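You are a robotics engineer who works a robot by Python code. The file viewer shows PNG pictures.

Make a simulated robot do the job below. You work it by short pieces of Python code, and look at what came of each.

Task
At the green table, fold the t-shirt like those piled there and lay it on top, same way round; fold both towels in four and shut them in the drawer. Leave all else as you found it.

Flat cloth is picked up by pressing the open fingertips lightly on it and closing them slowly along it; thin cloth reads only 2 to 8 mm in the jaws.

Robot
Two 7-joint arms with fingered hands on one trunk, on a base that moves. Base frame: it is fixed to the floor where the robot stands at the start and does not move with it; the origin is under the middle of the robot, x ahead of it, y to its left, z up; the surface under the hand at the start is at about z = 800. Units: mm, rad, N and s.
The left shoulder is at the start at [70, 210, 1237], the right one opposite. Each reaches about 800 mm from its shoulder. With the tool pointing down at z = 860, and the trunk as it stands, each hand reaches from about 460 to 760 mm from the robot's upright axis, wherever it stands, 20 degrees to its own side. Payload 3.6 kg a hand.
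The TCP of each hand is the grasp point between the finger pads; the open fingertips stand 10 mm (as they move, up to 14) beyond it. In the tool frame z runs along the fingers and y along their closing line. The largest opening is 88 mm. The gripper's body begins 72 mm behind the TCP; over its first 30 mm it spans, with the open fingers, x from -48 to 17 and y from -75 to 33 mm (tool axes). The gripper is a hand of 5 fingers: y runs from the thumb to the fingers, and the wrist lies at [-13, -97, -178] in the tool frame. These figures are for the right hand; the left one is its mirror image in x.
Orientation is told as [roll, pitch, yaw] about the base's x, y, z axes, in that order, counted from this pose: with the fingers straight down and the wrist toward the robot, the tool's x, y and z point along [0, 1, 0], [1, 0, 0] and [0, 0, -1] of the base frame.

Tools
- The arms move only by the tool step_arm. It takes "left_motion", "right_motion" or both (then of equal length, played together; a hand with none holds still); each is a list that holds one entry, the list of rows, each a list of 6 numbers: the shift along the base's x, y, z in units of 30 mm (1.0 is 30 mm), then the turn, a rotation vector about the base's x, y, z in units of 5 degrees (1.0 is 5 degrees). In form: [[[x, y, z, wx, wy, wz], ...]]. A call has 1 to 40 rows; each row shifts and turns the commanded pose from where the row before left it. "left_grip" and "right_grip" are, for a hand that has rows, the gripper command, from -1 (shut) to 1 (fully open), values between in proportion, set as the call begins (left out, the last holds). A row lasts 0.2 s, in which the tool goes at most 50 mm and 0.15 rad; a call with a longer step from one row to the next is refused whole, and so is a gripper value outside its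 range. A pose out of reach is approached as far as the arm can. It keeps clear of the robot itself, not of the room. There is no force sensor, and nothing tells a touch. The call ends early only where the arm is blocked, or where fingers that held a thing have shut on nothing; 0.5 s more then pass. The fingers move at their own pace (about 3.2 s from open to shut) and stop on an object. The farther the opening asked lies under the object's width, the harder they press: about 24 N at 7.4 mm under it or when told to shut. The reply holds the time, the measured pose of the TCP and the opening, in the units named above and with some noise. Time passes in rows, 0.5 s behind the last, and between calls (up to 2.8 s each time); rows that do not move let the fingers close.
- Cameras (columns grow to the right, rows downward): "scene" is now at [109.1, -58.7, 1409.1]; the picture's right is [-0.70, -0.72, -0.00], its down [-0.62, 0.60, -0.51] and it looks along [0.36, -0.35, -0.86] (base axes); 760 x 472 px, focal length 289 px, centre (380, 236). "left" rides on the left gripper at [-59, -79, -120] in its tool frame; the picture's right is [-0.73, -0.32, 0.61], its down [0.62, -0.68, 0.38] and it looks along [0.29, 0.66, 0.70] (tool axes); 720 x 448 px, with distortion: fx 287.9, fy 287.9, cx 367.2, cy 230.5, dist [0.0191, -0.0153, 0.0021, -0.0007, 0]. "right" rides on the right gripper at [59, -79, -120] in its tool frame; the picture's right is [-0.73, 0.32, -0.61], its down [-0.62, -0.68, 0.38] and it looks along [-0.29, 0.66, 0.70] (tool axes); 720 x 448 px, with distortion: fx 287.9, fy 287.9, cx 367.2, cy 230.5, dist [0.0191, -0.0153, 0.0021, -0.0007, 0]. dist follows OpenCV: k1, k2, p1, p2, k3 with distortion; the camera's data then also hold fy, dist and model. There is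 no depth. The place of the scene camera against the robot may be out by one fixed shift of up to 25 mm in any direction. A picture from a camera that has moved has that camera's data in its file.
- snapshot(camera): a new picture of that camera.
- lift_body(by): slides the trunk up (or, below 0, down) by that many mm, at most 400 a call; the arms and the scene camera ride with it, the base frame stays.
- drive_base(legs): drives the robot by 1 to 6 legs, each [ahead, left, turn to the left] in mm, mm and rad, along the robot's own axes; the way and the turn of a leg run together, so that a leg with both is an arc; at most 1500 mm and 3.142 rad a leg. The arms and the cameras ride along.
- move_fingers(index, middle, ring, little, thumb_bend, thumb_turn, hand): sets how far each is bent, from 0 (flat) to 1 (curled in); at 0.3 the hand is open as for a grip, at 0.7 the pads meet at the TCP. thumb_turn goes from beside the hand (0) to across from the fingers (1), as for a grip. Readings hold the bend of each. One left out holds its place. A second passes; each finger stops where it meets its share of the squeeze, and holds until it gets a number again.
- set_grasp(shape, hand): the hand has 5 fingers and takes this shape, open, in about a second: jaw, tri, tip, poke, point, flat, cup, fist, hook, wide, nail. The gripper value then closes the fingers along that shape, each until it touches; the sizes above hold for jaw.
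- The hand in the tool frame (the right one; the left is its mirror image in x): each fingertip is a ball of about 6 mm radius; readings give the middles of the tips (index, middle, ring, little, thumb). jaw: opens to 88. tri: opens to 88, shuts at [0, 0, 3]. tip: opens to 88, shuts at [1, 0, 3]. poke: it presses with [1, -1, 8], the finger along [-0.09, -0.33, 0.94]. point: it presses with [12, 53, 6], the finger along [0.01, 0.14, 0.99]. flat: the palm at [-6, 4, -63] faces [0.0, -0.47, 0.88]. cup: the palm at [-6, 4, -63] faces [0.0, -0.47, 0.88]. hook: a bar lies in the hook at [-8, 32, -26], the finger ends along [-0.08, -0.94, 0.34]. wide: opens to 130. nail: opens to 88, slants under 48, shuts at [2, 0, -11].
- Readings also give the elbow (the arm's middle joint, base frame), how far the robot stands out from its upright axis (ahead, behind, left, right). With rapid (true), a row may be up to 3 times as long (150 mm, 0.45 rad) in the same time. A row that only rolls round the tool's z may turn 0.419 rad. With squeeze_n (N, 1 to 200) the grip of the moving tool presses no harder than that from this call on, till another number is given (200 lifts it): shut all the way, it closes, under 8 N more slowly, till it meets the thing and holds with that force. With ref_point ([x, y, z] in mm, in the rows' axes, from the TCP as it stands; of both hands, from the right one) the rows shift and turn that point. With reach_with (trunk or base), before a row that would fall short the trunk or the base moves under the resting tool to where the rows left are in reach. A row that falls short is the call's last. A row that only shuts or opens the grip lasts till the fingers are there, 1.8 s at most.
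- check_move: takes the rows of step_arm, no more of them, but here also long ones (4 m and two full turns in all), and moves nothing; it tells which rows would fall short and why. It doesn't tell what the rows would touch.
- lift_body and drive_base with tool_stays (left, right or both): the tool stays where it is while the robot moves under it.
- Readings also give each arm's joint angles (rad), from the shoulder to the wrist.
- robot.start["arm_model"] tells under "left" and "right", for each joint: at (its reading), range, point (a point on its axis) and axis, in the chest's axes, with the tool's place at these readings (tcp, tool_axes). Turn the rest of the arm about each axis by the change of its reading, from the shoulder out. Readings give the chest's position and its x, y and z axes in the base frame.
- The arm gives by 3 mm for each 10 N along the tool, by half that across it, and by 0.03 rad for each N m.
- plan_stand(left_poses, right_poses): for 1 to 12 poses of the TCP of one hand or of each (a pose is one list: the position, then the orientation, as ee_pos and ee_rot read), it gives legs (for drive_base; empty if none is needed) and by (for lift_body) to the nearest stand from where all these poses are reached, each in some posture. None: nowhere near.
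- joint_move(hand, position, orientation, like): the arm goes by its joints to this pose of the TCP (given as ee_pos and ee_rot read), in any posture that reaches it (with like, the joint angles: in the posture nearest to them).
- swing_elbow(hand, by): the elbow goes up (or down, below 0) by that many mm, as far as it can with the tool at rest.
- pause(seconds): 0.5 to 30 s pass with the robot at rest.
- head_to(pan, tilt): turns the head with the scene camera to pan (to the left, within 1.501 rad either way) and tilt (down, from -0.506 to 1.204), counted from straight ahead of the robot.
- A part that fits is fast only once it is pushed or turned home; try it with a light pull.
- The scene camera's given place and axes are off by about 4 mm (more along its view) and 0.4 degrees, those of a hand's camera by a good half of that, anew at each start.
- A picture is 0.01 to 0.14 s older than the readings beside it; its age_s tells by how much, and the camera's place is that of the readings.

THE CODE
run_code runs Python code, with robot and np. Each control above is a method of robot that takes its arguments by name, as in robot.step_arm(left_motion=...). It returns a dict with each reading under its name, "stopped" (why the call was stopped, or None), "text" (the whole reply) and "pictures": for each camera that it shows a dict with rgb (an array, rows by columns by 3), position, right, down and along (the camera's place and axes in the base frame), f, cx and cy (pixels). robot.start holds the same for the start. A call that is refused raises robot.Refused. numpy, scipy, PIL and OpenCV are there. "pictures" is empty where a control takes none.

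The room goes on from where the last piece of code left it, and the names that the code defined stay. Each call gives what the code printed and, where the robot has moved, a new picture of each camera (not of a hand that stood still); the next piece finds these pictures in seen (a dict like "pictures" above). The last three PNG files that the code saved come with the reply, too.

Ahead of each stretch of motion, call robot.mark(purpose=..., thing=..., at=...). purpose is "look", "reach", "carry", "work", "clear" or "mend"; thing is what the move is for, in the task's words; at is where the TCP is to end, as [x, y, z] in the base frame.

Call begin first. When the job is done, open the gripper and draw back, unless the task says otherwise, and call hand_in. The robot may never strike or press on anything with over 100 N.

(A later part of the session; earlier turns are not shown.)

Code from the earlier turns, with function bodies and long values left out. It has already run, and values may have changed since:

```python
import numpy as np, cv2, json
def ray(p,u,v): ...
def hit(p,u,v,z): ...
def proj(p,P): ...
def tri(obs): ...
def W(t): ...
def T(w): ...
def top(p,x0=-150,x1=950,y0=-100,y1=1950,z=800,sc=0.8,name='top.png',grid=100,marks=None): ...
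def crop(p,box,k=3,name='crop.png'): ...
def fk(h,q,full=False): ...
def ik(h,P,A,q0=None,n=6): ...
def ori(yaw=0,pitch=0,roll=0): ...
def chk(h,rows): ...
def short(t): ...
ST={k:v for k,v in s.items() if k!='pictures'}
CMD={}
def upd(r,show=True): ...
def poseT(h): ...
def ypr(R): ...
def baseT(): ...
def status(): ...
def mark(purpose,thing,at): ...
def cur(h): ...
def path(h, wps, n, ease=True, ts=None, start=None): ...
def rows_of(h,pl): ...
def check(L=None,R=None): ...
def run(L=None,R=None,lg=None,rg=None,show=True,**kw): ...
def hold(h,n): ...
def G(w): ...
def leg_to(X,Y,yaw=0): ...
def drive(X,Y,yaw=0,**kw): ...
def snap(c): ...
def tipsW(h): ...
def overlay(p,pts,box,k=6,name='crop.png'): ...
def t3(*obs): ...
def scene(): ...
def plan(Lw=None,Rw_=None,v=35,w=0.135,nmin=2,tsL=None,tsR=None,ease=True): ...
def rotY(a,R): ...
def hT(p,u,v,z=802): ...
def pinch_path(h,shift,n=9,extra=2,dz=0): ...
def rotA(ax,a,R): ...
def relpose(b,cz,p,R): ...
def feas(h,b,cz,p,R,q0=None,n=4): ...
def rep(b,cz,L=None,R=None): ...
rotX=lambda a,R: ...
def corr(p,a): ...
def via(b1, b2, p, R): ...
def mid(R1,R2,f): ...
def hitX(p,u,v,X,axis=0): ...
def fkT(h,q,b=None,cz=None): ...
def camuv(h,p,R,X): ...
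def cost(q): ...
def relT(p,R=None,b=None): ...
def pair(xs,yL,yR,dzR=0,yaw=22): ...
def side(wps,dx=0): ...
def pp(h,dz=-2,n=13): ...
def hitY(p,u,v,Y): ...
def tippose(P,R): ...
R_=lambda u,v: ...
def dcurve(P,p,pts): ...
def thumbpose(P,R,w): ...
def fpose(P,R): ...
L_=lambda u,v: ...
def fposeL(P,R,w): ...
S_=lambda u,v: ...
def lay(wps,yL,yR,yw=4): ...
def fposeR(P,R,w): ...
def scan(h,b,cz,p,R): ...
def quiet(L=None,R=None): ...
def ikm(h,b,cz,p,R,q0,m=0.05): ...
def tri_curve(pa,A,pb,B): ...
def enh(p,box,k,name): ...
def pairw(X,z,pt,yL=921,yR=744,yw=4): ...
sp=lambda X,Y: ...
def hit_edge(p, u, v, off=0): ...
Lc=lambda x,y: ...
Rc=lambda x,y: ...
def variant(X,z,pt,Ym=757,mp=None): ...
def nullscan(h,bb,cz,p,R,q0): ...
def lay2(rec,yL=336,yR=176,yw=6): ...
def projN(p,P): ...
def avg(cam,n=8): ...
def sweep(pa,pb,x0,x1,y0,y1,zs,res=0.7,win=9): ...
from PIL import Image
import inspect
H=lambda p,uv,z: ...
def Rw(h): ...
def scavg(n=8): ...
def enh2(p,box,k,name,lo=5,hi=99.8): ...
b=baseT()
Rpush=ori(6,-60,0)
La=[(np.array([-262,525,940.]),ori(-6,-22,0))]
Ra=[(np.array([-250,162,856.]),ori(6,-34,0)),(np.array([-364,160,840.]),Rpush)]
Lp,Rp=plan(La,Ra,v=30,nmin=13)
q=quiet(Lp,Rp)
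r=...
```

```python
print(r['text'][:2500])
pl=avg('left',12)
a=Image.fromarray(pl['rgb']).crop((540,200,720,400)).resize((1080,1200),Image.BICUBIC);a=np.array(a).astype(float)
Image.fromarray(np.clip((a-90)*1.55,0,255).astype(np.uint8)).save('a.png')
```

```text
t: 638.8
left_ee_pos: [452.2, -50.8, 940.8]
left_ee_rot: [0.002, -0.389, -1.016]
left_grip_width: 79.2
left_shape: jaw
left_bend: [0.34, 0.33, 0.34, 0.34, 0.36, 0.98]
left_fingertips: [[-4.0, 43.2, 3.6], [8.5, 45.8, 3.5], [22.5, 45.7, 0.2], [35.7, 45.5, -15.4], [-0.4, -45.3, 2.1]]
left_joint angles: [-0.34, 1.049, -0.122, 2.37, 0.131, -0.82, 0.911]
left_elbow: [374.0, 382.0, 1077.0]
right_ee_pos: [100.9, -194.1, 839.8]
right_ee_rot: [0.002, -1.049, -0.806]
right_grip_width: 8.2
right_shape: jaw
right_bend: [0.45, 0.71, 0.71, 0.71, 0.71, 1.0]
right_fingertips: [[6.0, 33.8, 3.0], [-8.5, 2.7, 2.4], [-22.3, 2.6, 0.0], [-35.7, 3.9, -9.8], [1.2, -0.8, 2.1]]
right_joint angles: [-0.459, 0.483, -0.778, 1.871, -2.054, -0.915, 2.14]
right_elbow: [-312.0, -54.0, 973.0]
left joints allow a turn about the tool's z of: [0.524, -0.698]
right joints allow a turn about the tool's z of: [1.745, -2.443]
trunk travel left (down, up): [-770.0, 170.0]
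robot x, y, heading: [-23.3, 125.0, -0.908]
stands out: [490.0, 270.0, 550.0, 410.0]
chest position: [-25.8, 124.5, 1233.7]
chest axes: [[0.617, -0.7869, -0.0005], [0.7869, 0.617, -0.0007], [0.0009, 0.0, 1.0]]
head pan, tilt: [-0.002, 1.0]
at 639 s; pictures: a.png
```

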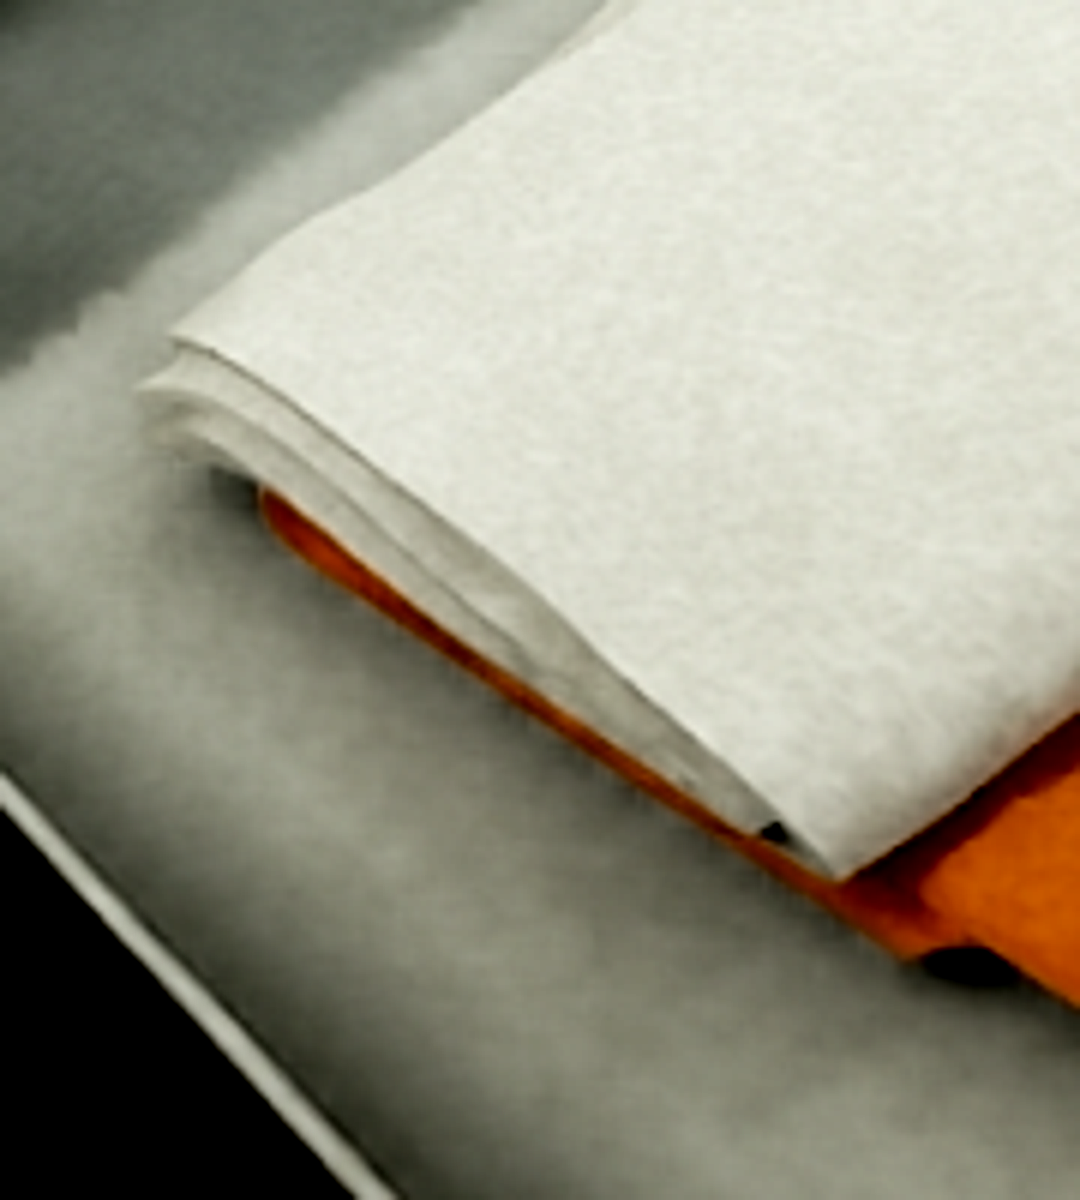

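```python
r=upd(robot.lift_body(by=-152));CMD.clear()
print(ST['right_bend'],np.round(T(tipsW('right'))))
s=scavg();pr=avg('right');pl=avg('left')
Image.fromarray(pr['rgb']).resize((1440,896),Image.BICUBIC).save('b.png')
```

```text
l [-262.5  524.5  789. ] [ -6.  -22.3   0.1] w 79.2 elb [-651.  728.  926.] q [-0.34  1.05 -0.13  2.37  0.13 -0.82  0.91]
r [-364.2  159.4  688.4] [  6.  -60.1   0.1] w 0.0 elb [-730.  -79.  822.] q [-0.46  0.48 -0.77  1.87 -2.06 -0.91  2.15]
base [-6.927e+02  2.572e+02  2.000e-01] chest z 1083.0 t 641.6
[0.68, 0.71, 0.71, 0.71, 0.7, 1.0] [[-359.  165.  691.]
 [-360.  151.  690.]
 [-361.  137.  691.]
 [-368.  122.  698.]
 [-362.  161.  686.]]
at 642 s; pictures: scene, right, left, b.png
```

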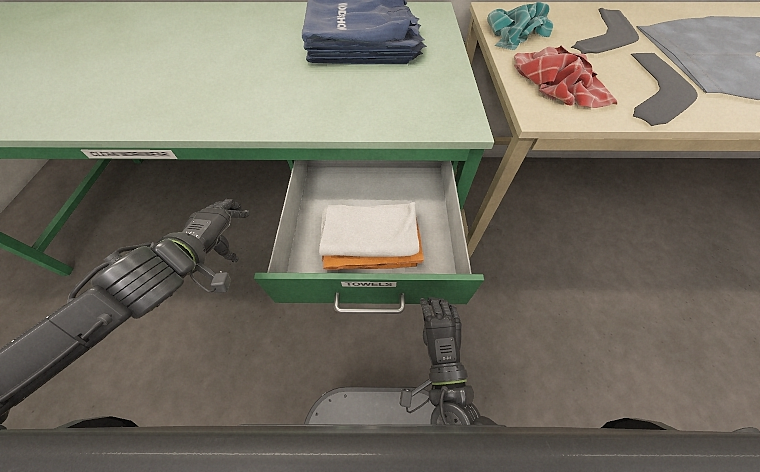

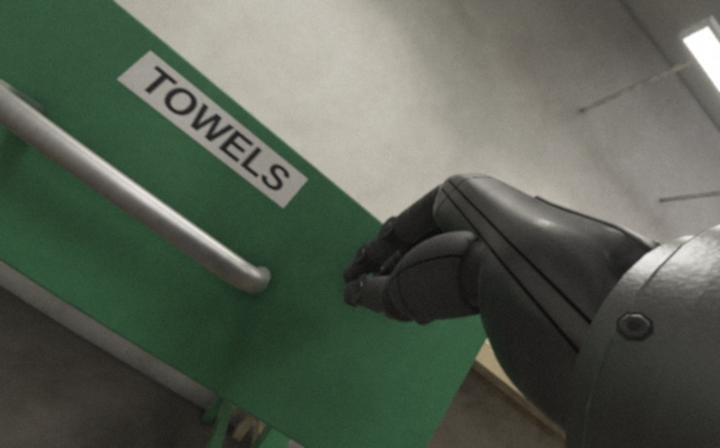

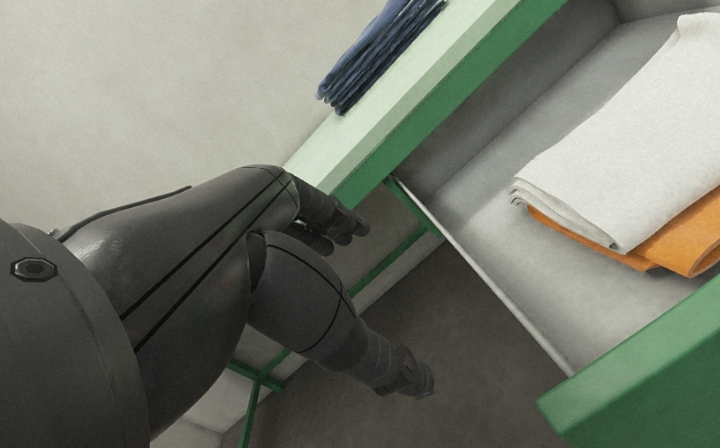

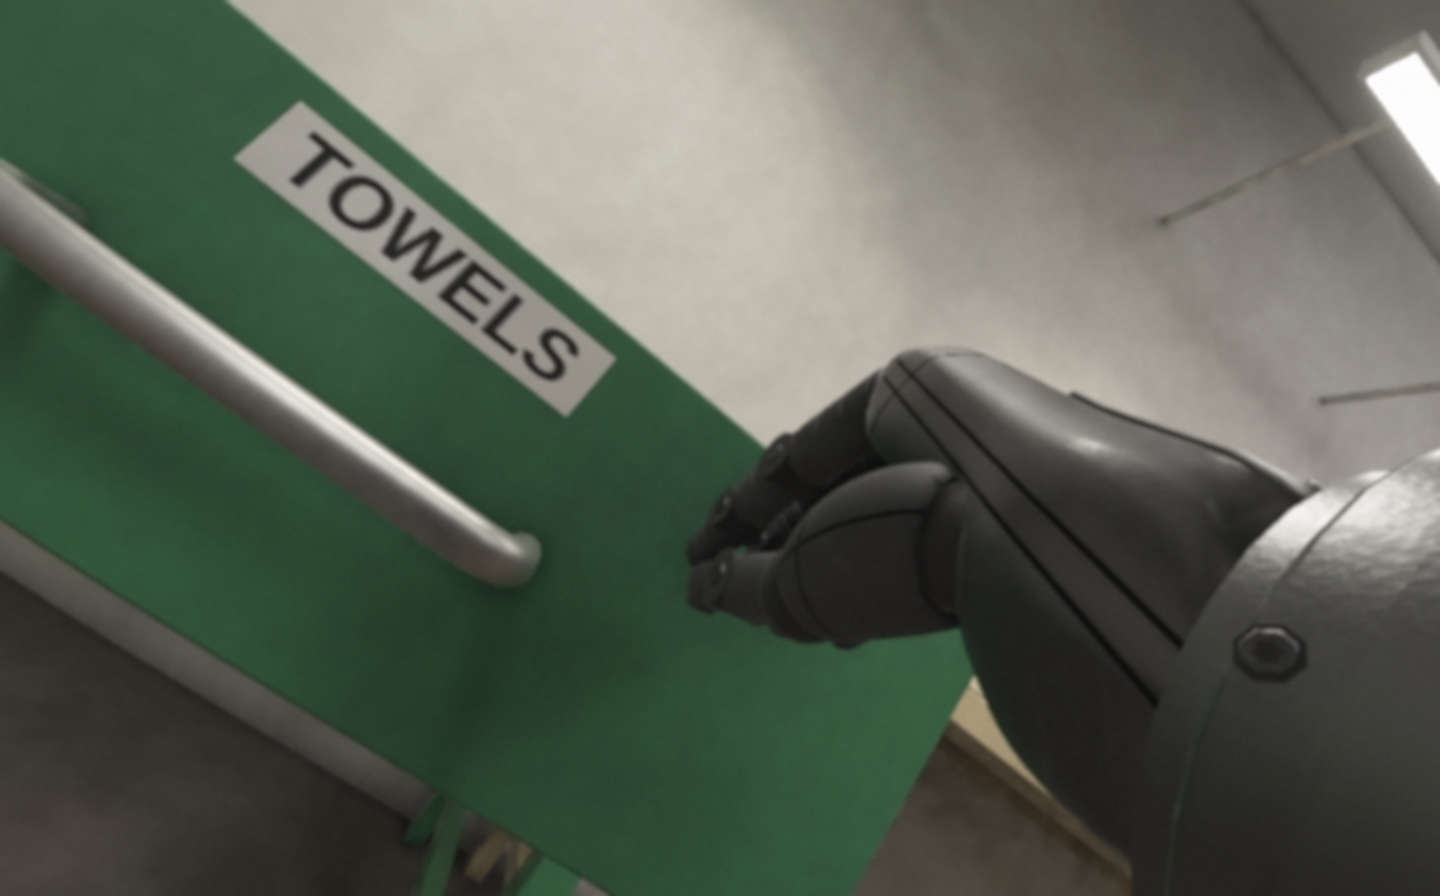

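```python
pl=avg('left',12)
a=Image.fromarray(pl['rgb']).crop((495,150,720,310)).resize((1350,960),Image.BICUBIC);a=np.array(a).astype(float)
Image.fromarray(np.clip((a-40)*1.25,0,255).astype(np.uint8)).save('a.png')
Image.fromarray(s['rgb']).crop((305,190,440,285)).resize((1350,950),Image.LANCZOS).save('b.png')
for z in (616,622,630,638): print(z,H(pl,(641,272),z),H(pl,(690,278),z),H(pl,(664,266),z),H(pl,(528,210),z))
```

```text
616 [-229.  392.] [-253.  378.] [-236.  379.] [-93. 392.]
622 [-233.  394.] [-256.  381.] [-239.  382.] [-100.  394.]
630 [-238.  397.] [-260.  384.] [-244.  385.] [-110.  397.]
638 [-243.  399.] [-264.  387.] [-249.  388.] [-119.  400.]
at 645 s; pictures: a.png, b.png
```

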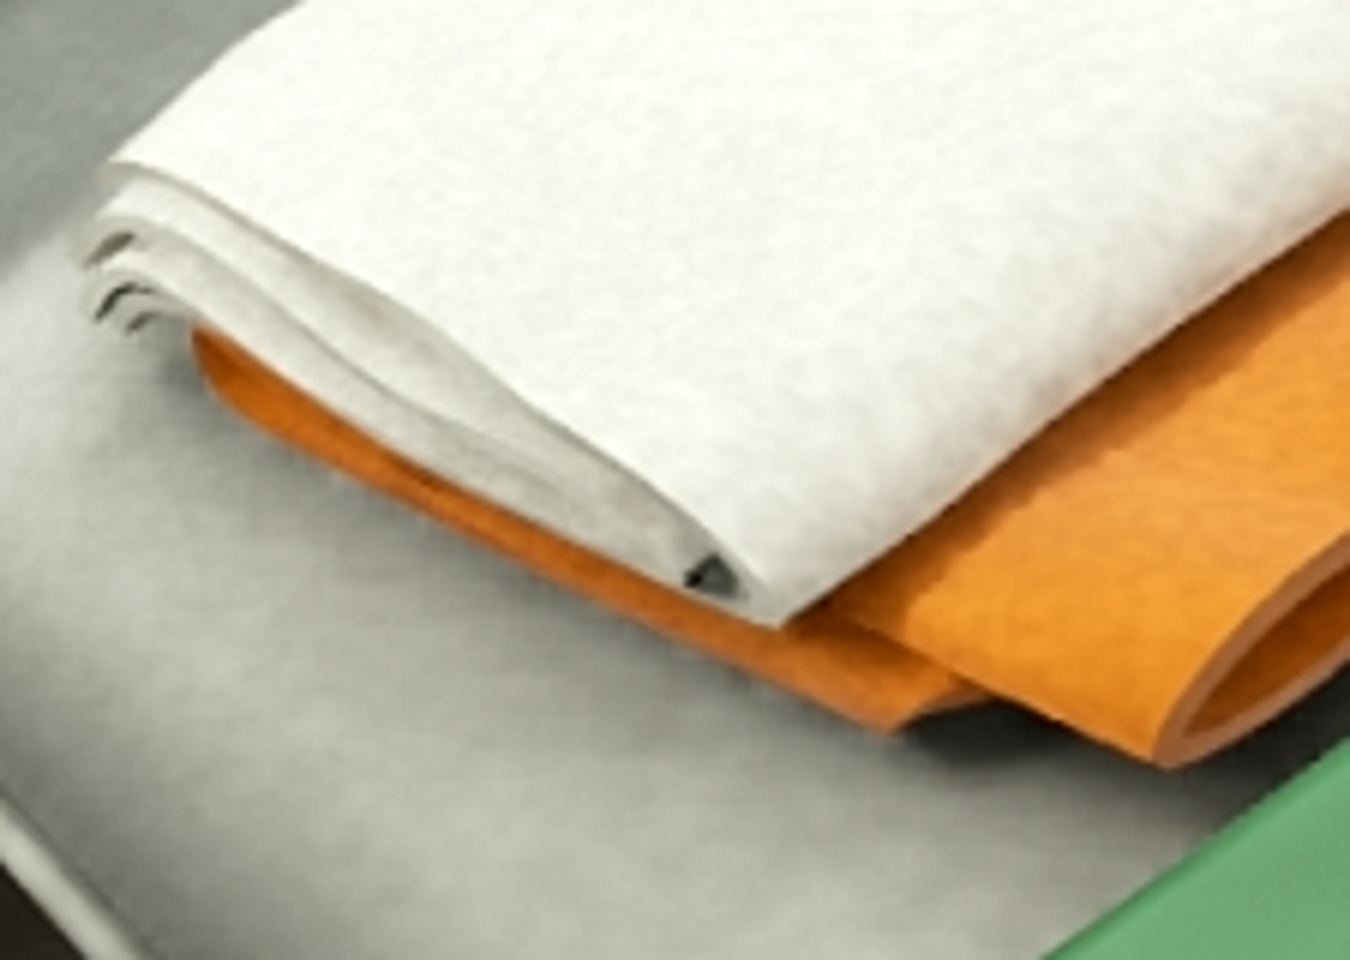

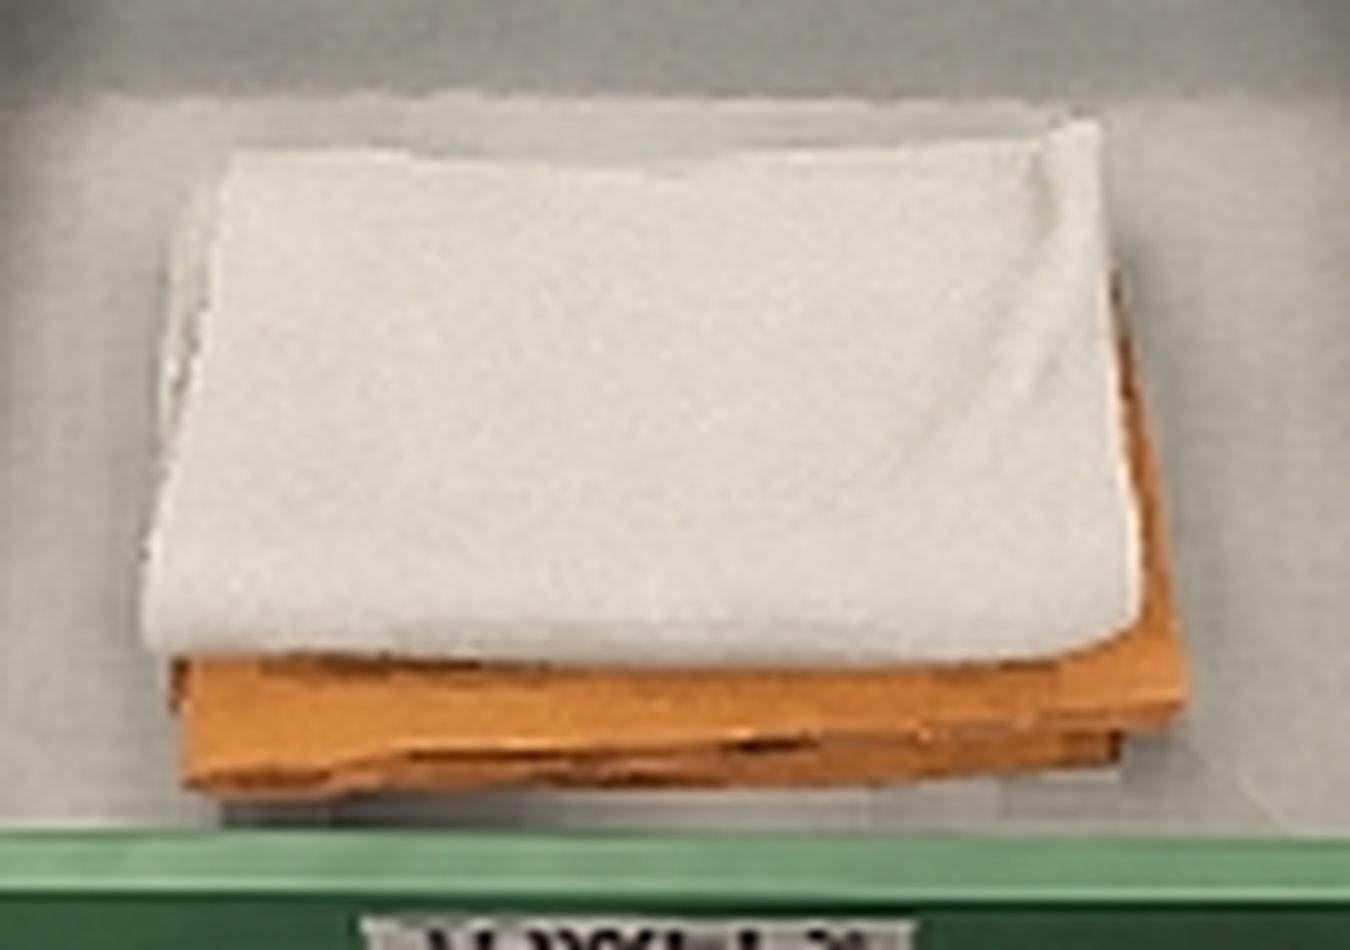

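```python
for X in (-330,-326,-322):
    print(X,[np.round(hitX(pr,u,v,X))[1:] for u,v in ((150.5,50.5),(117,79),(308,179),(284,208.5),(115,0),(380,222))])
t3((pr,308,179),(s,396.5,282.3));t3((pr,150.5,50.5),(s,340.5,281.7))
t3((pl,536,403),(s,254.5,278.5))
p0,R0p=cur('right')
Rp=path('right',[(np.array([-340,160,688.]),Rpush),(np.array([-27,160,688.]),Rpush)],22,ts=[0.12,1.0])
print(np.round([p[0][0] for p in Rp]));print(quiet(None,Rp))
```

```text
-330 [array([327., 724.]), array([327., 700.]), array([217., 724.]), array([216., 700.]), array([358., 734.]), array([163., 733.])]
-326 [array([330., 725.]), array([330., 700.]), array([217., 725.]), array([217., 700.]), array([361., 735.]), array([162., 734.])]
-322 [array([333., 726.]), array([333., 701.]), array([218., 726.]), array([217., 701.]), array([365., 736.]), array([161., 735.])]
[-334.1  216.3  723. ] [0.3 0.3]
[-332.7  327.   723.5] [1.3 1.3]
[-326.5  498.   734.5] [5.3 5.3]
[-360. -354. -347. -338. -327. -314. -300. -285. -268. -250. -232. -212. -191. -170. -149. -128. -107.  -88.  -69.  -53.  -39.  -27.]
ok
at 647 s; pictures: scene
```

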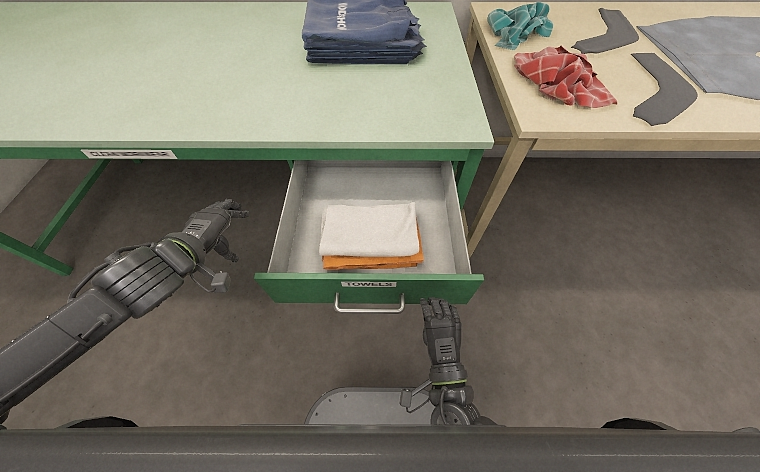

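```python
mark('work','drawer',(-27,160,688))
r=run(None,Rp,show=False);print(r['stopped']);status()
print(ST['right_bend'],np.round(T(tipsW('right'))))
s=scavg();pr=avg('right');pl=avg('left')
Image.fromarray(pl['rgb']).crop((330,0,720,300)).resize((1170,900),Image.BICUBIC).save('a.png')
Image.fromarray(pr['rgb']).resize((1440,896),Image.BICUBIC).save('b.png')
```

```text
None
l [-263.4  524.6  788.9] [ -6.  -22.3   0.1] w 79.2 elb [-651.  728.  925.] q [-0.34  1.04 -0.13  2.37  0.13 -0.82  0.91]
r [-31.9 160.3 689.1] [  6.  -60.3  -0. ] w 0.4 elb [-468.    9.  819.] q [ 0.46  0.18 -0.78  0.94 -1.94 -0.63  2.46]
base [-6.928e+02  2.573e+02  2.000e-01] chest z 1082.9 t 651.6
[0.72, 0.73, 0.72, 0.71, 0.69, 1.0] [[-31. 166. 691.]
 [-30. 152. 686.]
 [-30. 138. 690.]
 [-36. 123. 698.]
 [-33. 160. 683.]]
at 652 s; pictures: scene, right, a.png, b.png
```

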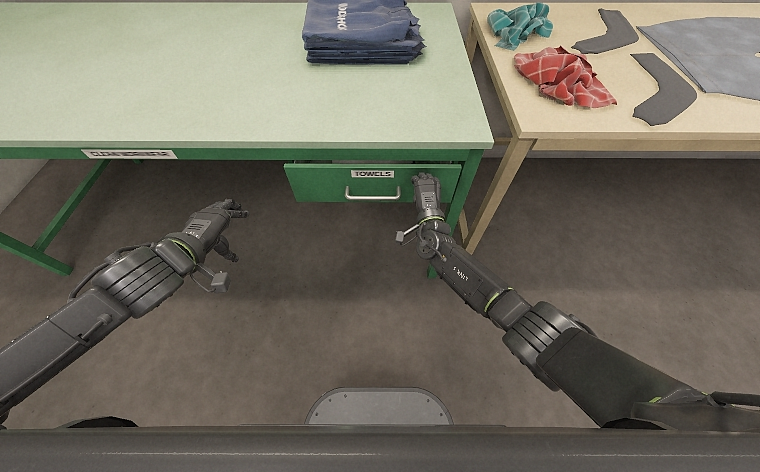

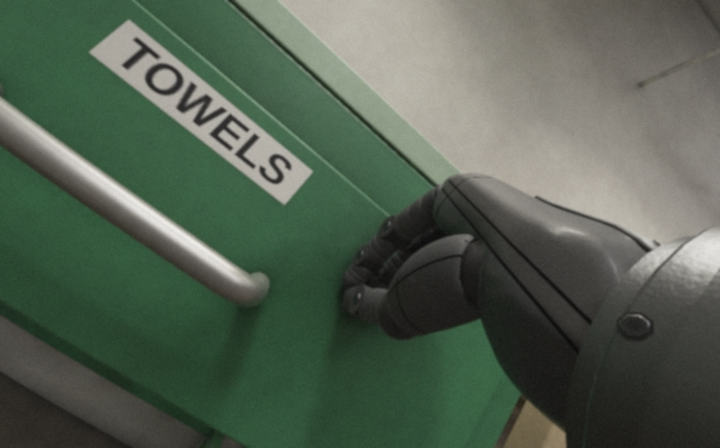

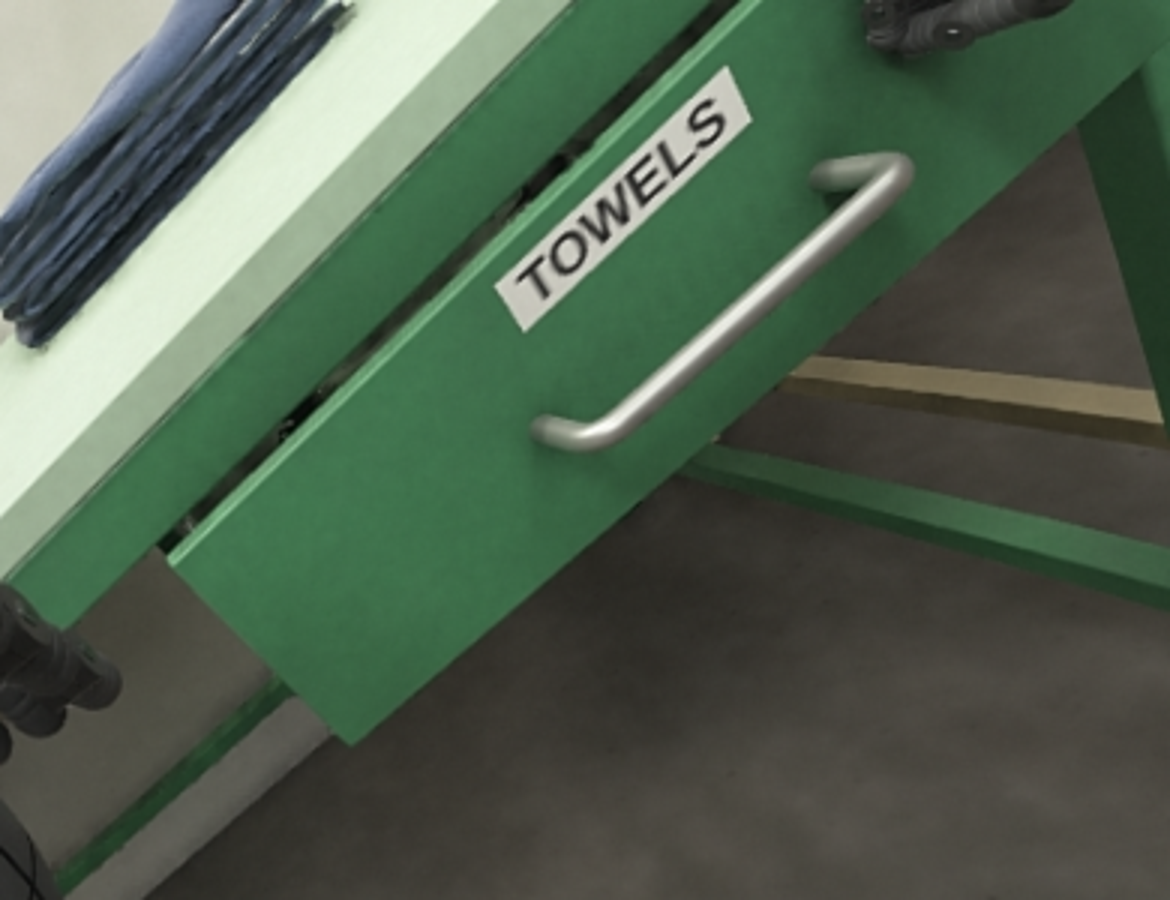

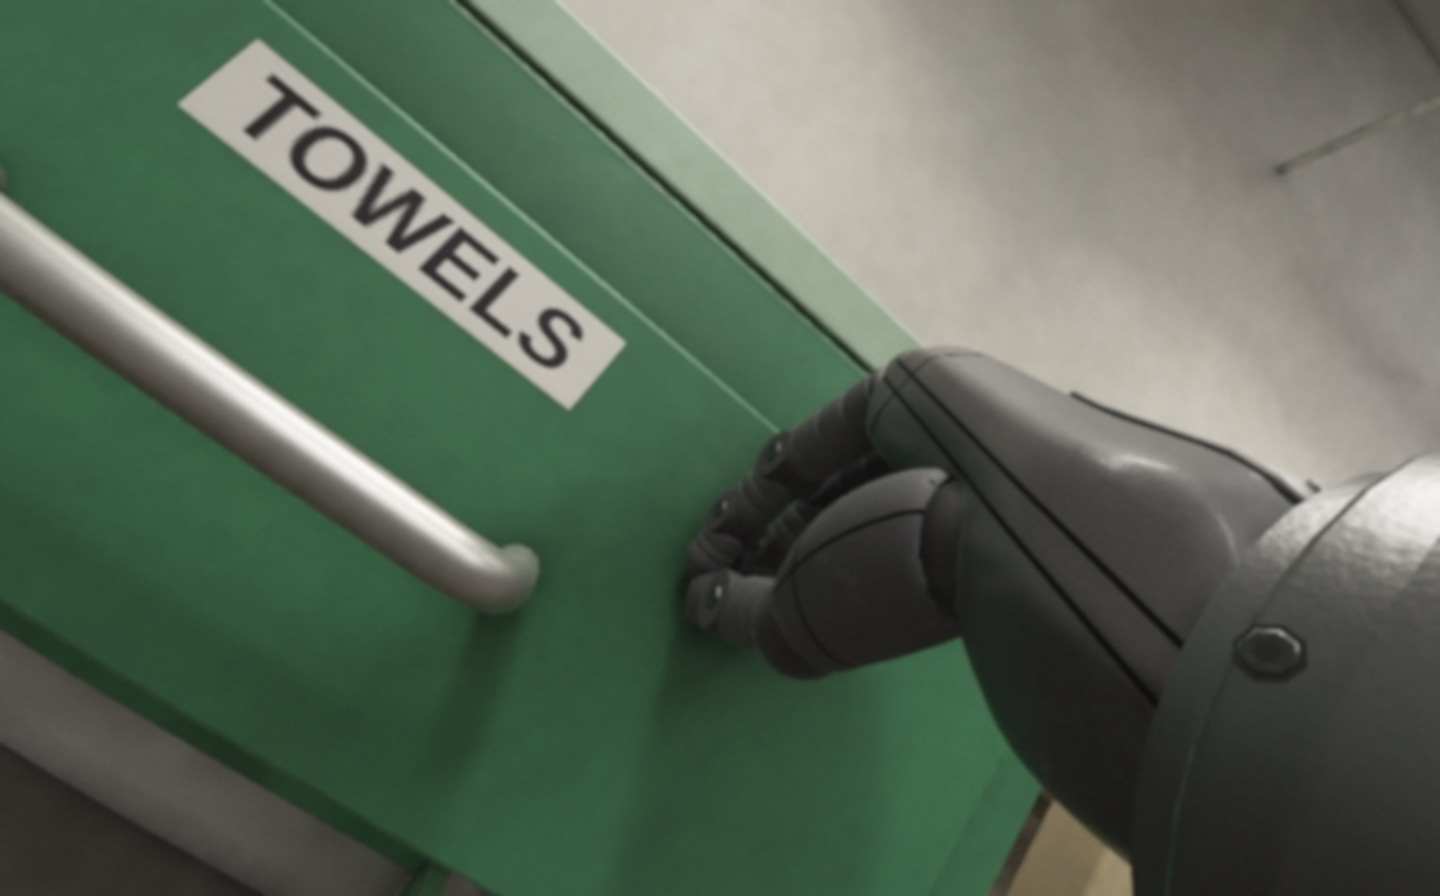

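```python
L=lambda u,v:(330+(u+.5)/3-.5,(v+.5)/3-.5)
Rr=lambda u,v:((u+.5)/2-.5,(v+.5)/2-.5)
for a_,b_ in (((494,287),(258,39)),((525,333),(177,104)),((727,65),(627,343)),((753,120),(570,411))):
    t3((pl,*L(*a_)),(pr,*Rr(*b_)))
print('handle');tri_curve(pl,[L(700,350),L(800,275)],pr,[Rr(0,240),Rr(470,572)])
print('table lower edge');tri_curve(pl,[L(480,95),L(560,18)],pr,[Rr(455,0),Rr(870,370)])
# apron lower edge and panel top, from left + scene
for X in (-10,-5,0,5,10): print(X,np.round(hitX(pl,*L(157,547),X)),np.round(hitX(pl,*L(715,0),X)),np.round(hitX(s,250,159.3,X)))
```

```text
[-23.6 326.2 724.8] [0.8 0.8]
[-24.2 325.9 700.5] [0.7 0.7]
[-24.5 215.2 725.1] [1.5 1.5]
[-24.9 215.1 700.8] [1.4 1.4]
handle
(563.0, 116.33333333333333) 0.0 [-58. 290. 660.]
(596.3333333333333, 91.33333333333333) 0.0 [-67. 252. 661.]
table lower edge
(489.66666666666663, 31.333333333333332) 0.0 [  1. 282. 780.]
(516.3333333333334, 5.666666666666667) 0.0 [ -1. 244. 779.]
-10 [-10. 497. 742.] [-10. 198. 743.] [-10. 581. 747.]
-5 [ -5. 497. 740.] [ -5. 194. 742.] [ -5. 584. 743.]
0 [  0. 498. 738.] [  0. 190. 740.] [  0. 587. 738.]
5 [  5. 498. 737.] [  5. 186. 738.] [  5. 590. 733.]
10 [ 10. 498. 735.] [ 10. 183. 737.] [ 10. 593. 729.]
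at 652 s; pictures: none, as the robot has not moved
```

```python
Rp=path('right',[(np.array([-5,160,688.]),Rpush)],4)
q=quiet(None,Rp);print(q)
if q=='ok':
    mark('work','drawer',(-8,160,688))
    r=run(None,Rp,show=False);print(r['stopped']);status()
    print(ST['right_bend'],np.round(T(tipsW('right'))))
    s=scavg();pr=avg('right');pl=avg('left')
    Image.fromarray(pl['rgb']).crop((330,0,720,300)).resize((1170,900),Image.BICUBIC).save('a.png')
    Image.fromarray(pr['rgb']).resize((1440,896),Image.BICUBIC).save('b.png')
```

```text
ok
None
l [-264.1  524.6  789.3] [ -6.  -22.4   0.1] w 79.2 elb [-651.  728.  925.] q [-0.34  1.04 -0.13  2.37  0.13 -0.82  0.91]
r [-11.4 161.  689.1] [  6.  -60.3  -0. ] w 0.8 elb [-445.   23.  833.] q [ 0.56  0.14 -0.83  0.79 -1.96 -0.65  2.56]
base [-6.928e+02  2.572e+02  2.000e-01] chest z 1082.9 t 652.9
[0.72, 0.73, 0.72, 0.71, 0.69, 1.0] [[-11. 167. 690.]
 [-11. 152. 686.]
 [-10. 138. 691.]
 [-15. 124. 698.]
 [-13. 161. 683.]]
at 653 s; pictures: scene, right, a.png, b.png
```

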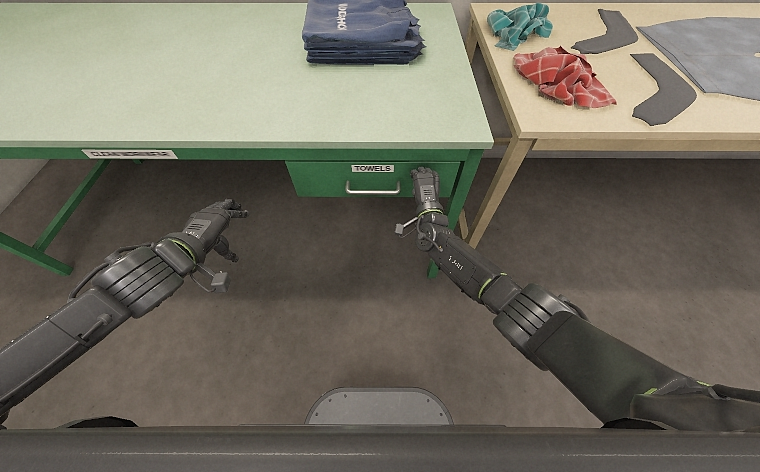

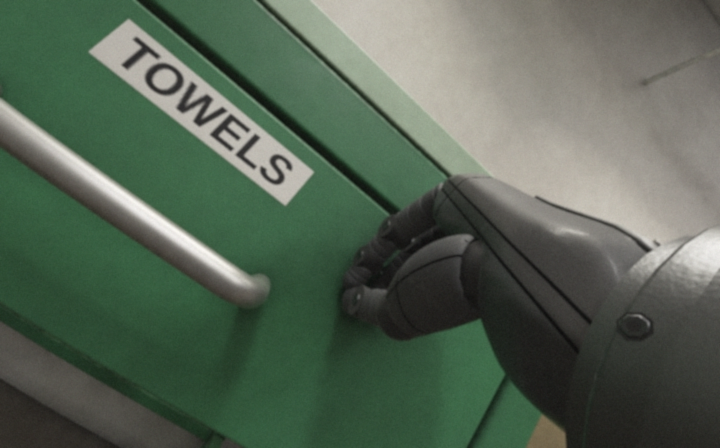

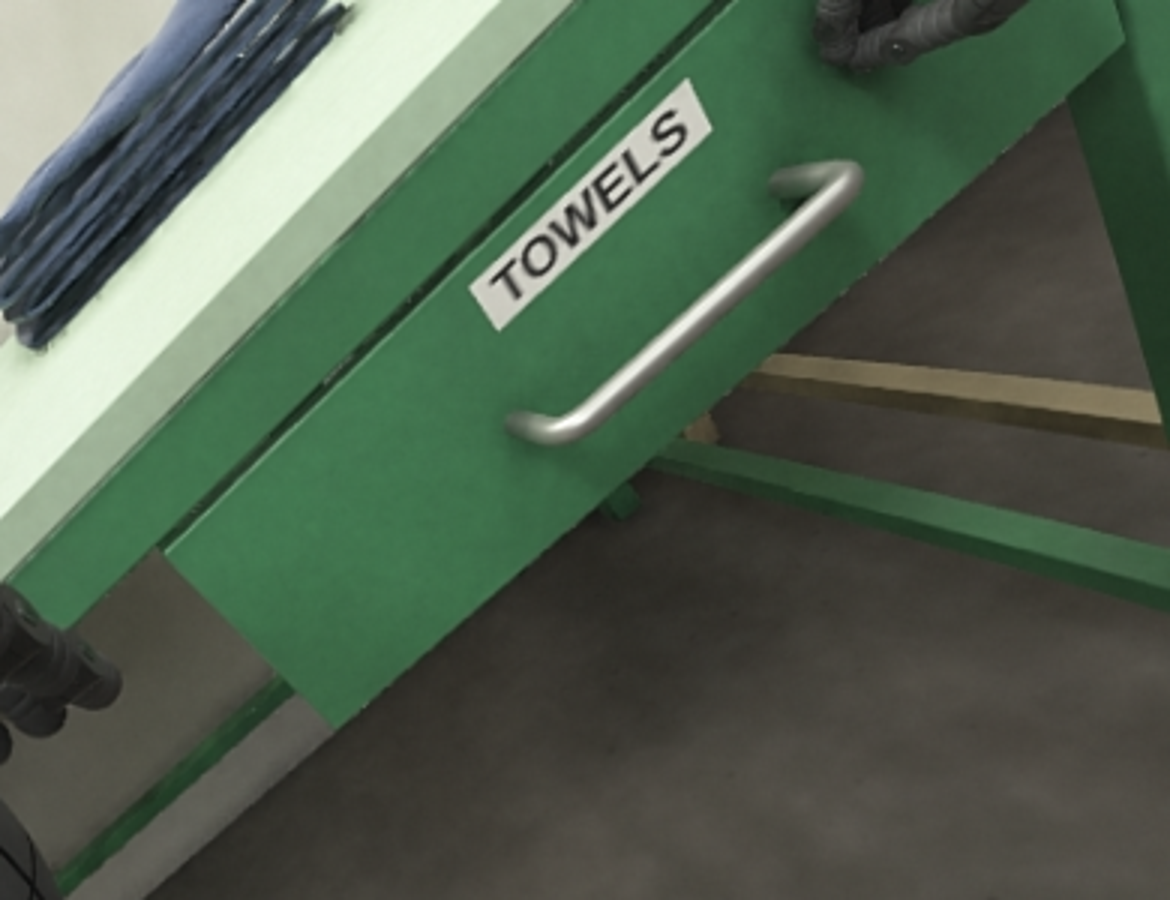

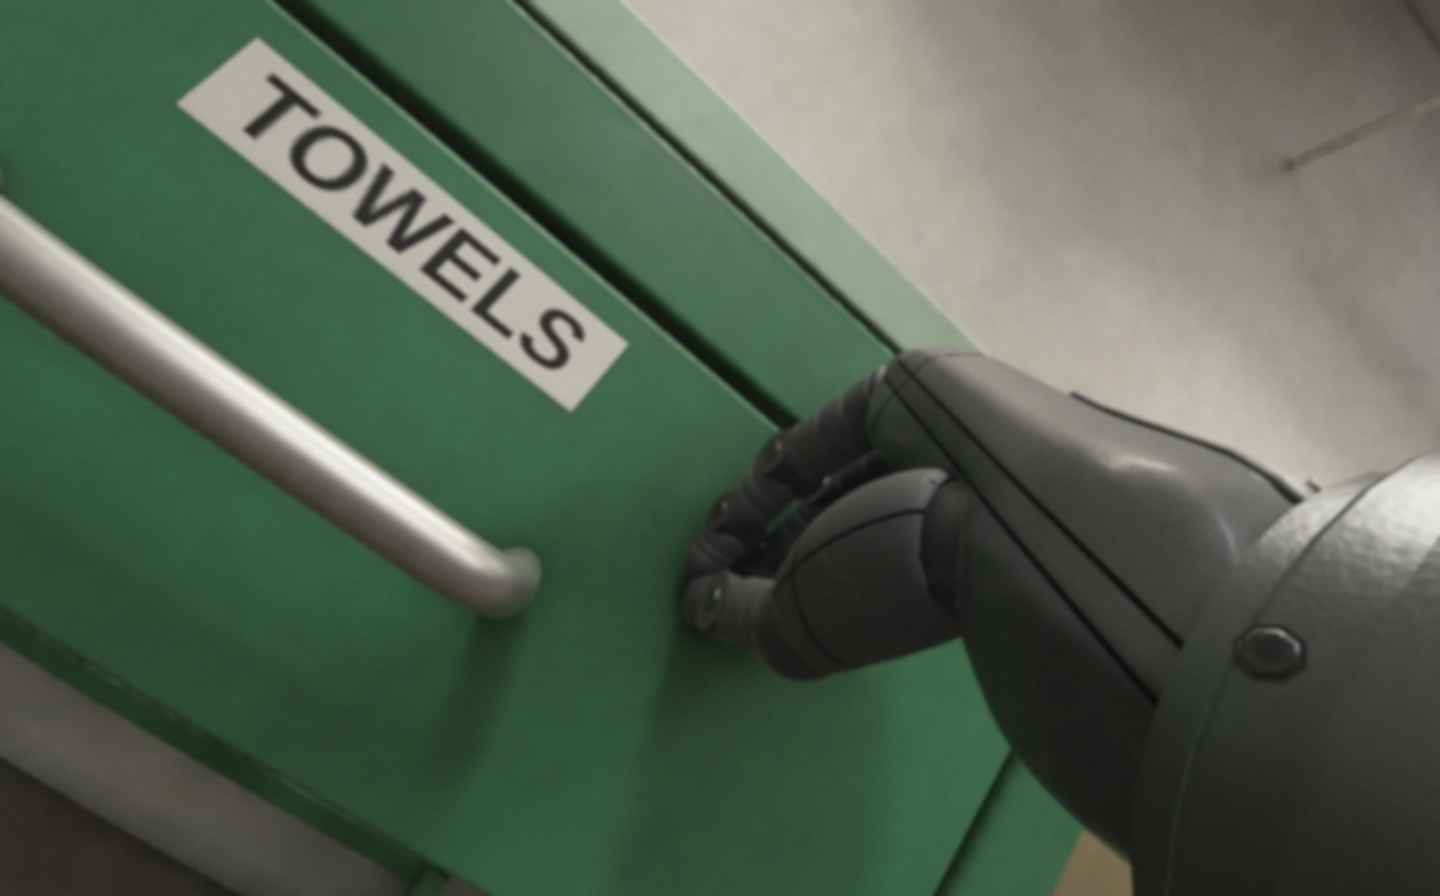

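```python
for a_,b_ in (((468,288),(257,37)),((499,332),(176,103)),((688,78),(628,345)),((713,128),(572,412))):
    t3((pl,*L(*a_)),(pr,*Rr(*b_)))
print('handle');tri_curve(pl,[L(650,360),L(750,280)],pr,[Rr(0,243),Rr(470,575)])
print('table lower edge');tri_curve(pl,[L(480,95),L(560,18)],pr,[Rr(520,0),Rr(895,350)])
print(np.round(hitX(pl,*L(165,553),-4)),np.round(hitX(pl,*L(157,547),0)))
# compare with the earliest pictures of the shut drawer, if still kept
print([k for k in robot.start['pictures']])
p0=dict(robot.start['pictures']['scene']);Image.fromarray(p0['rgb']).resize((1520,944),Image.BICUBIC).save('a.png')
```

```text
[ -3.8 326.5 724.9] [1.2 1.2]
[ -4.6 325.9 700.4] [0.9 0.9]
[ -4.3 215.3 724.8] [1.8 1.8]
[ -4.6 215.1 701.1] [1.9 1.9]
handle
(546.3333333333334, 119.66666666666667) 0.0 [-37. 296. 659.]
(579.6666666666666, 93.0) 0.0 [-44. 253. 660.]
table lower edge
(489.66666666666663, 31.333333333333332) 0.1 [ -0. 282. 780.]
(516.3333333333334, 5.666666666666667) 0.1 [ -1. 244. 780.]
[ -4. 497. 735.] [  0. 498. 739.]
['scene', 'right', 'left']
at 653 s; pictures: a.png
```

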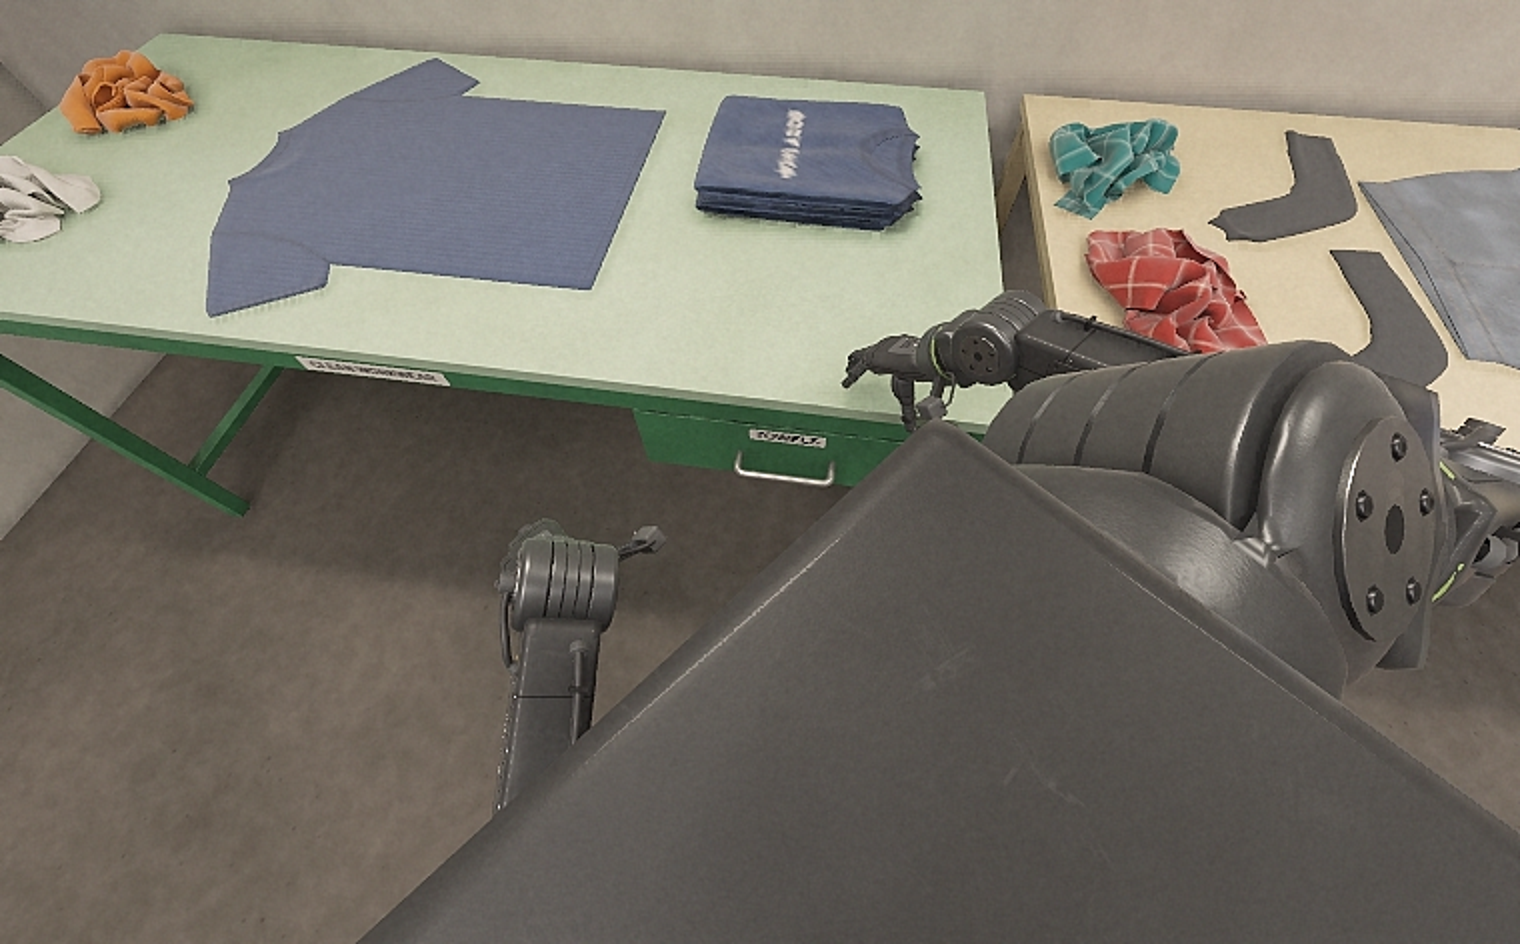

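```python
Rp=path('right',[(np.array([-2,160,688.]),Rpush)],1)
mark('work','drawer',(-11,160,688))
r=run(None,Rp,show=False);print(r['stopped']);x1=poseT('right')[0][0];print('tcp X',x1)
if x1<-9.3:
    Rp=plan(None,[(np.array([-90,150,695.]),Rpush),(np.array([-262,60,770.]),ori(6,-45,0))],v=30,nmin=14)[1]
    q=quiet(None,Rp);print(len(Rp),q)
    if q=='ok':
        mark('clear','drawer',(-262,60,770))
        r=run(None,Rp,rg=1,show=False);print(r['stopped']);status()
s=scavg();pl=avg('left')
Image.fromarray(pl['rgb']).crop((330,0,720,300)).resize((1170,900),Image.BICUBIC).save('a.png')
Image.fromarray(s['rgb']).crop((230,0,560,240)).resize((1320,960),Image.BICUBIC).save('b.png')
```

```text
None
tcp X -10.183235920220548
14 ok
None
l [-262.3  524.1  788.5] [ -6.  -22.2   0.1] w 79.2 elb [-651.  728.  925.] q [-0.34  1.05 -0.13  2.37  0.13 -0.82  0.91]
r [-261.9   60.3  769.8] [  6.3 -45.1  -0.2] w 80.7 elb [-694. -140.  846.] q [-0.4   0.67 -0.34  2.26 -0.84 -0.56  1.29]
base [-6.927e+02  2.572e+02  2.000e-01] chest z 1082.2 t 657.3
at 658 s; pictures: scene, right, a.png, b.png
```

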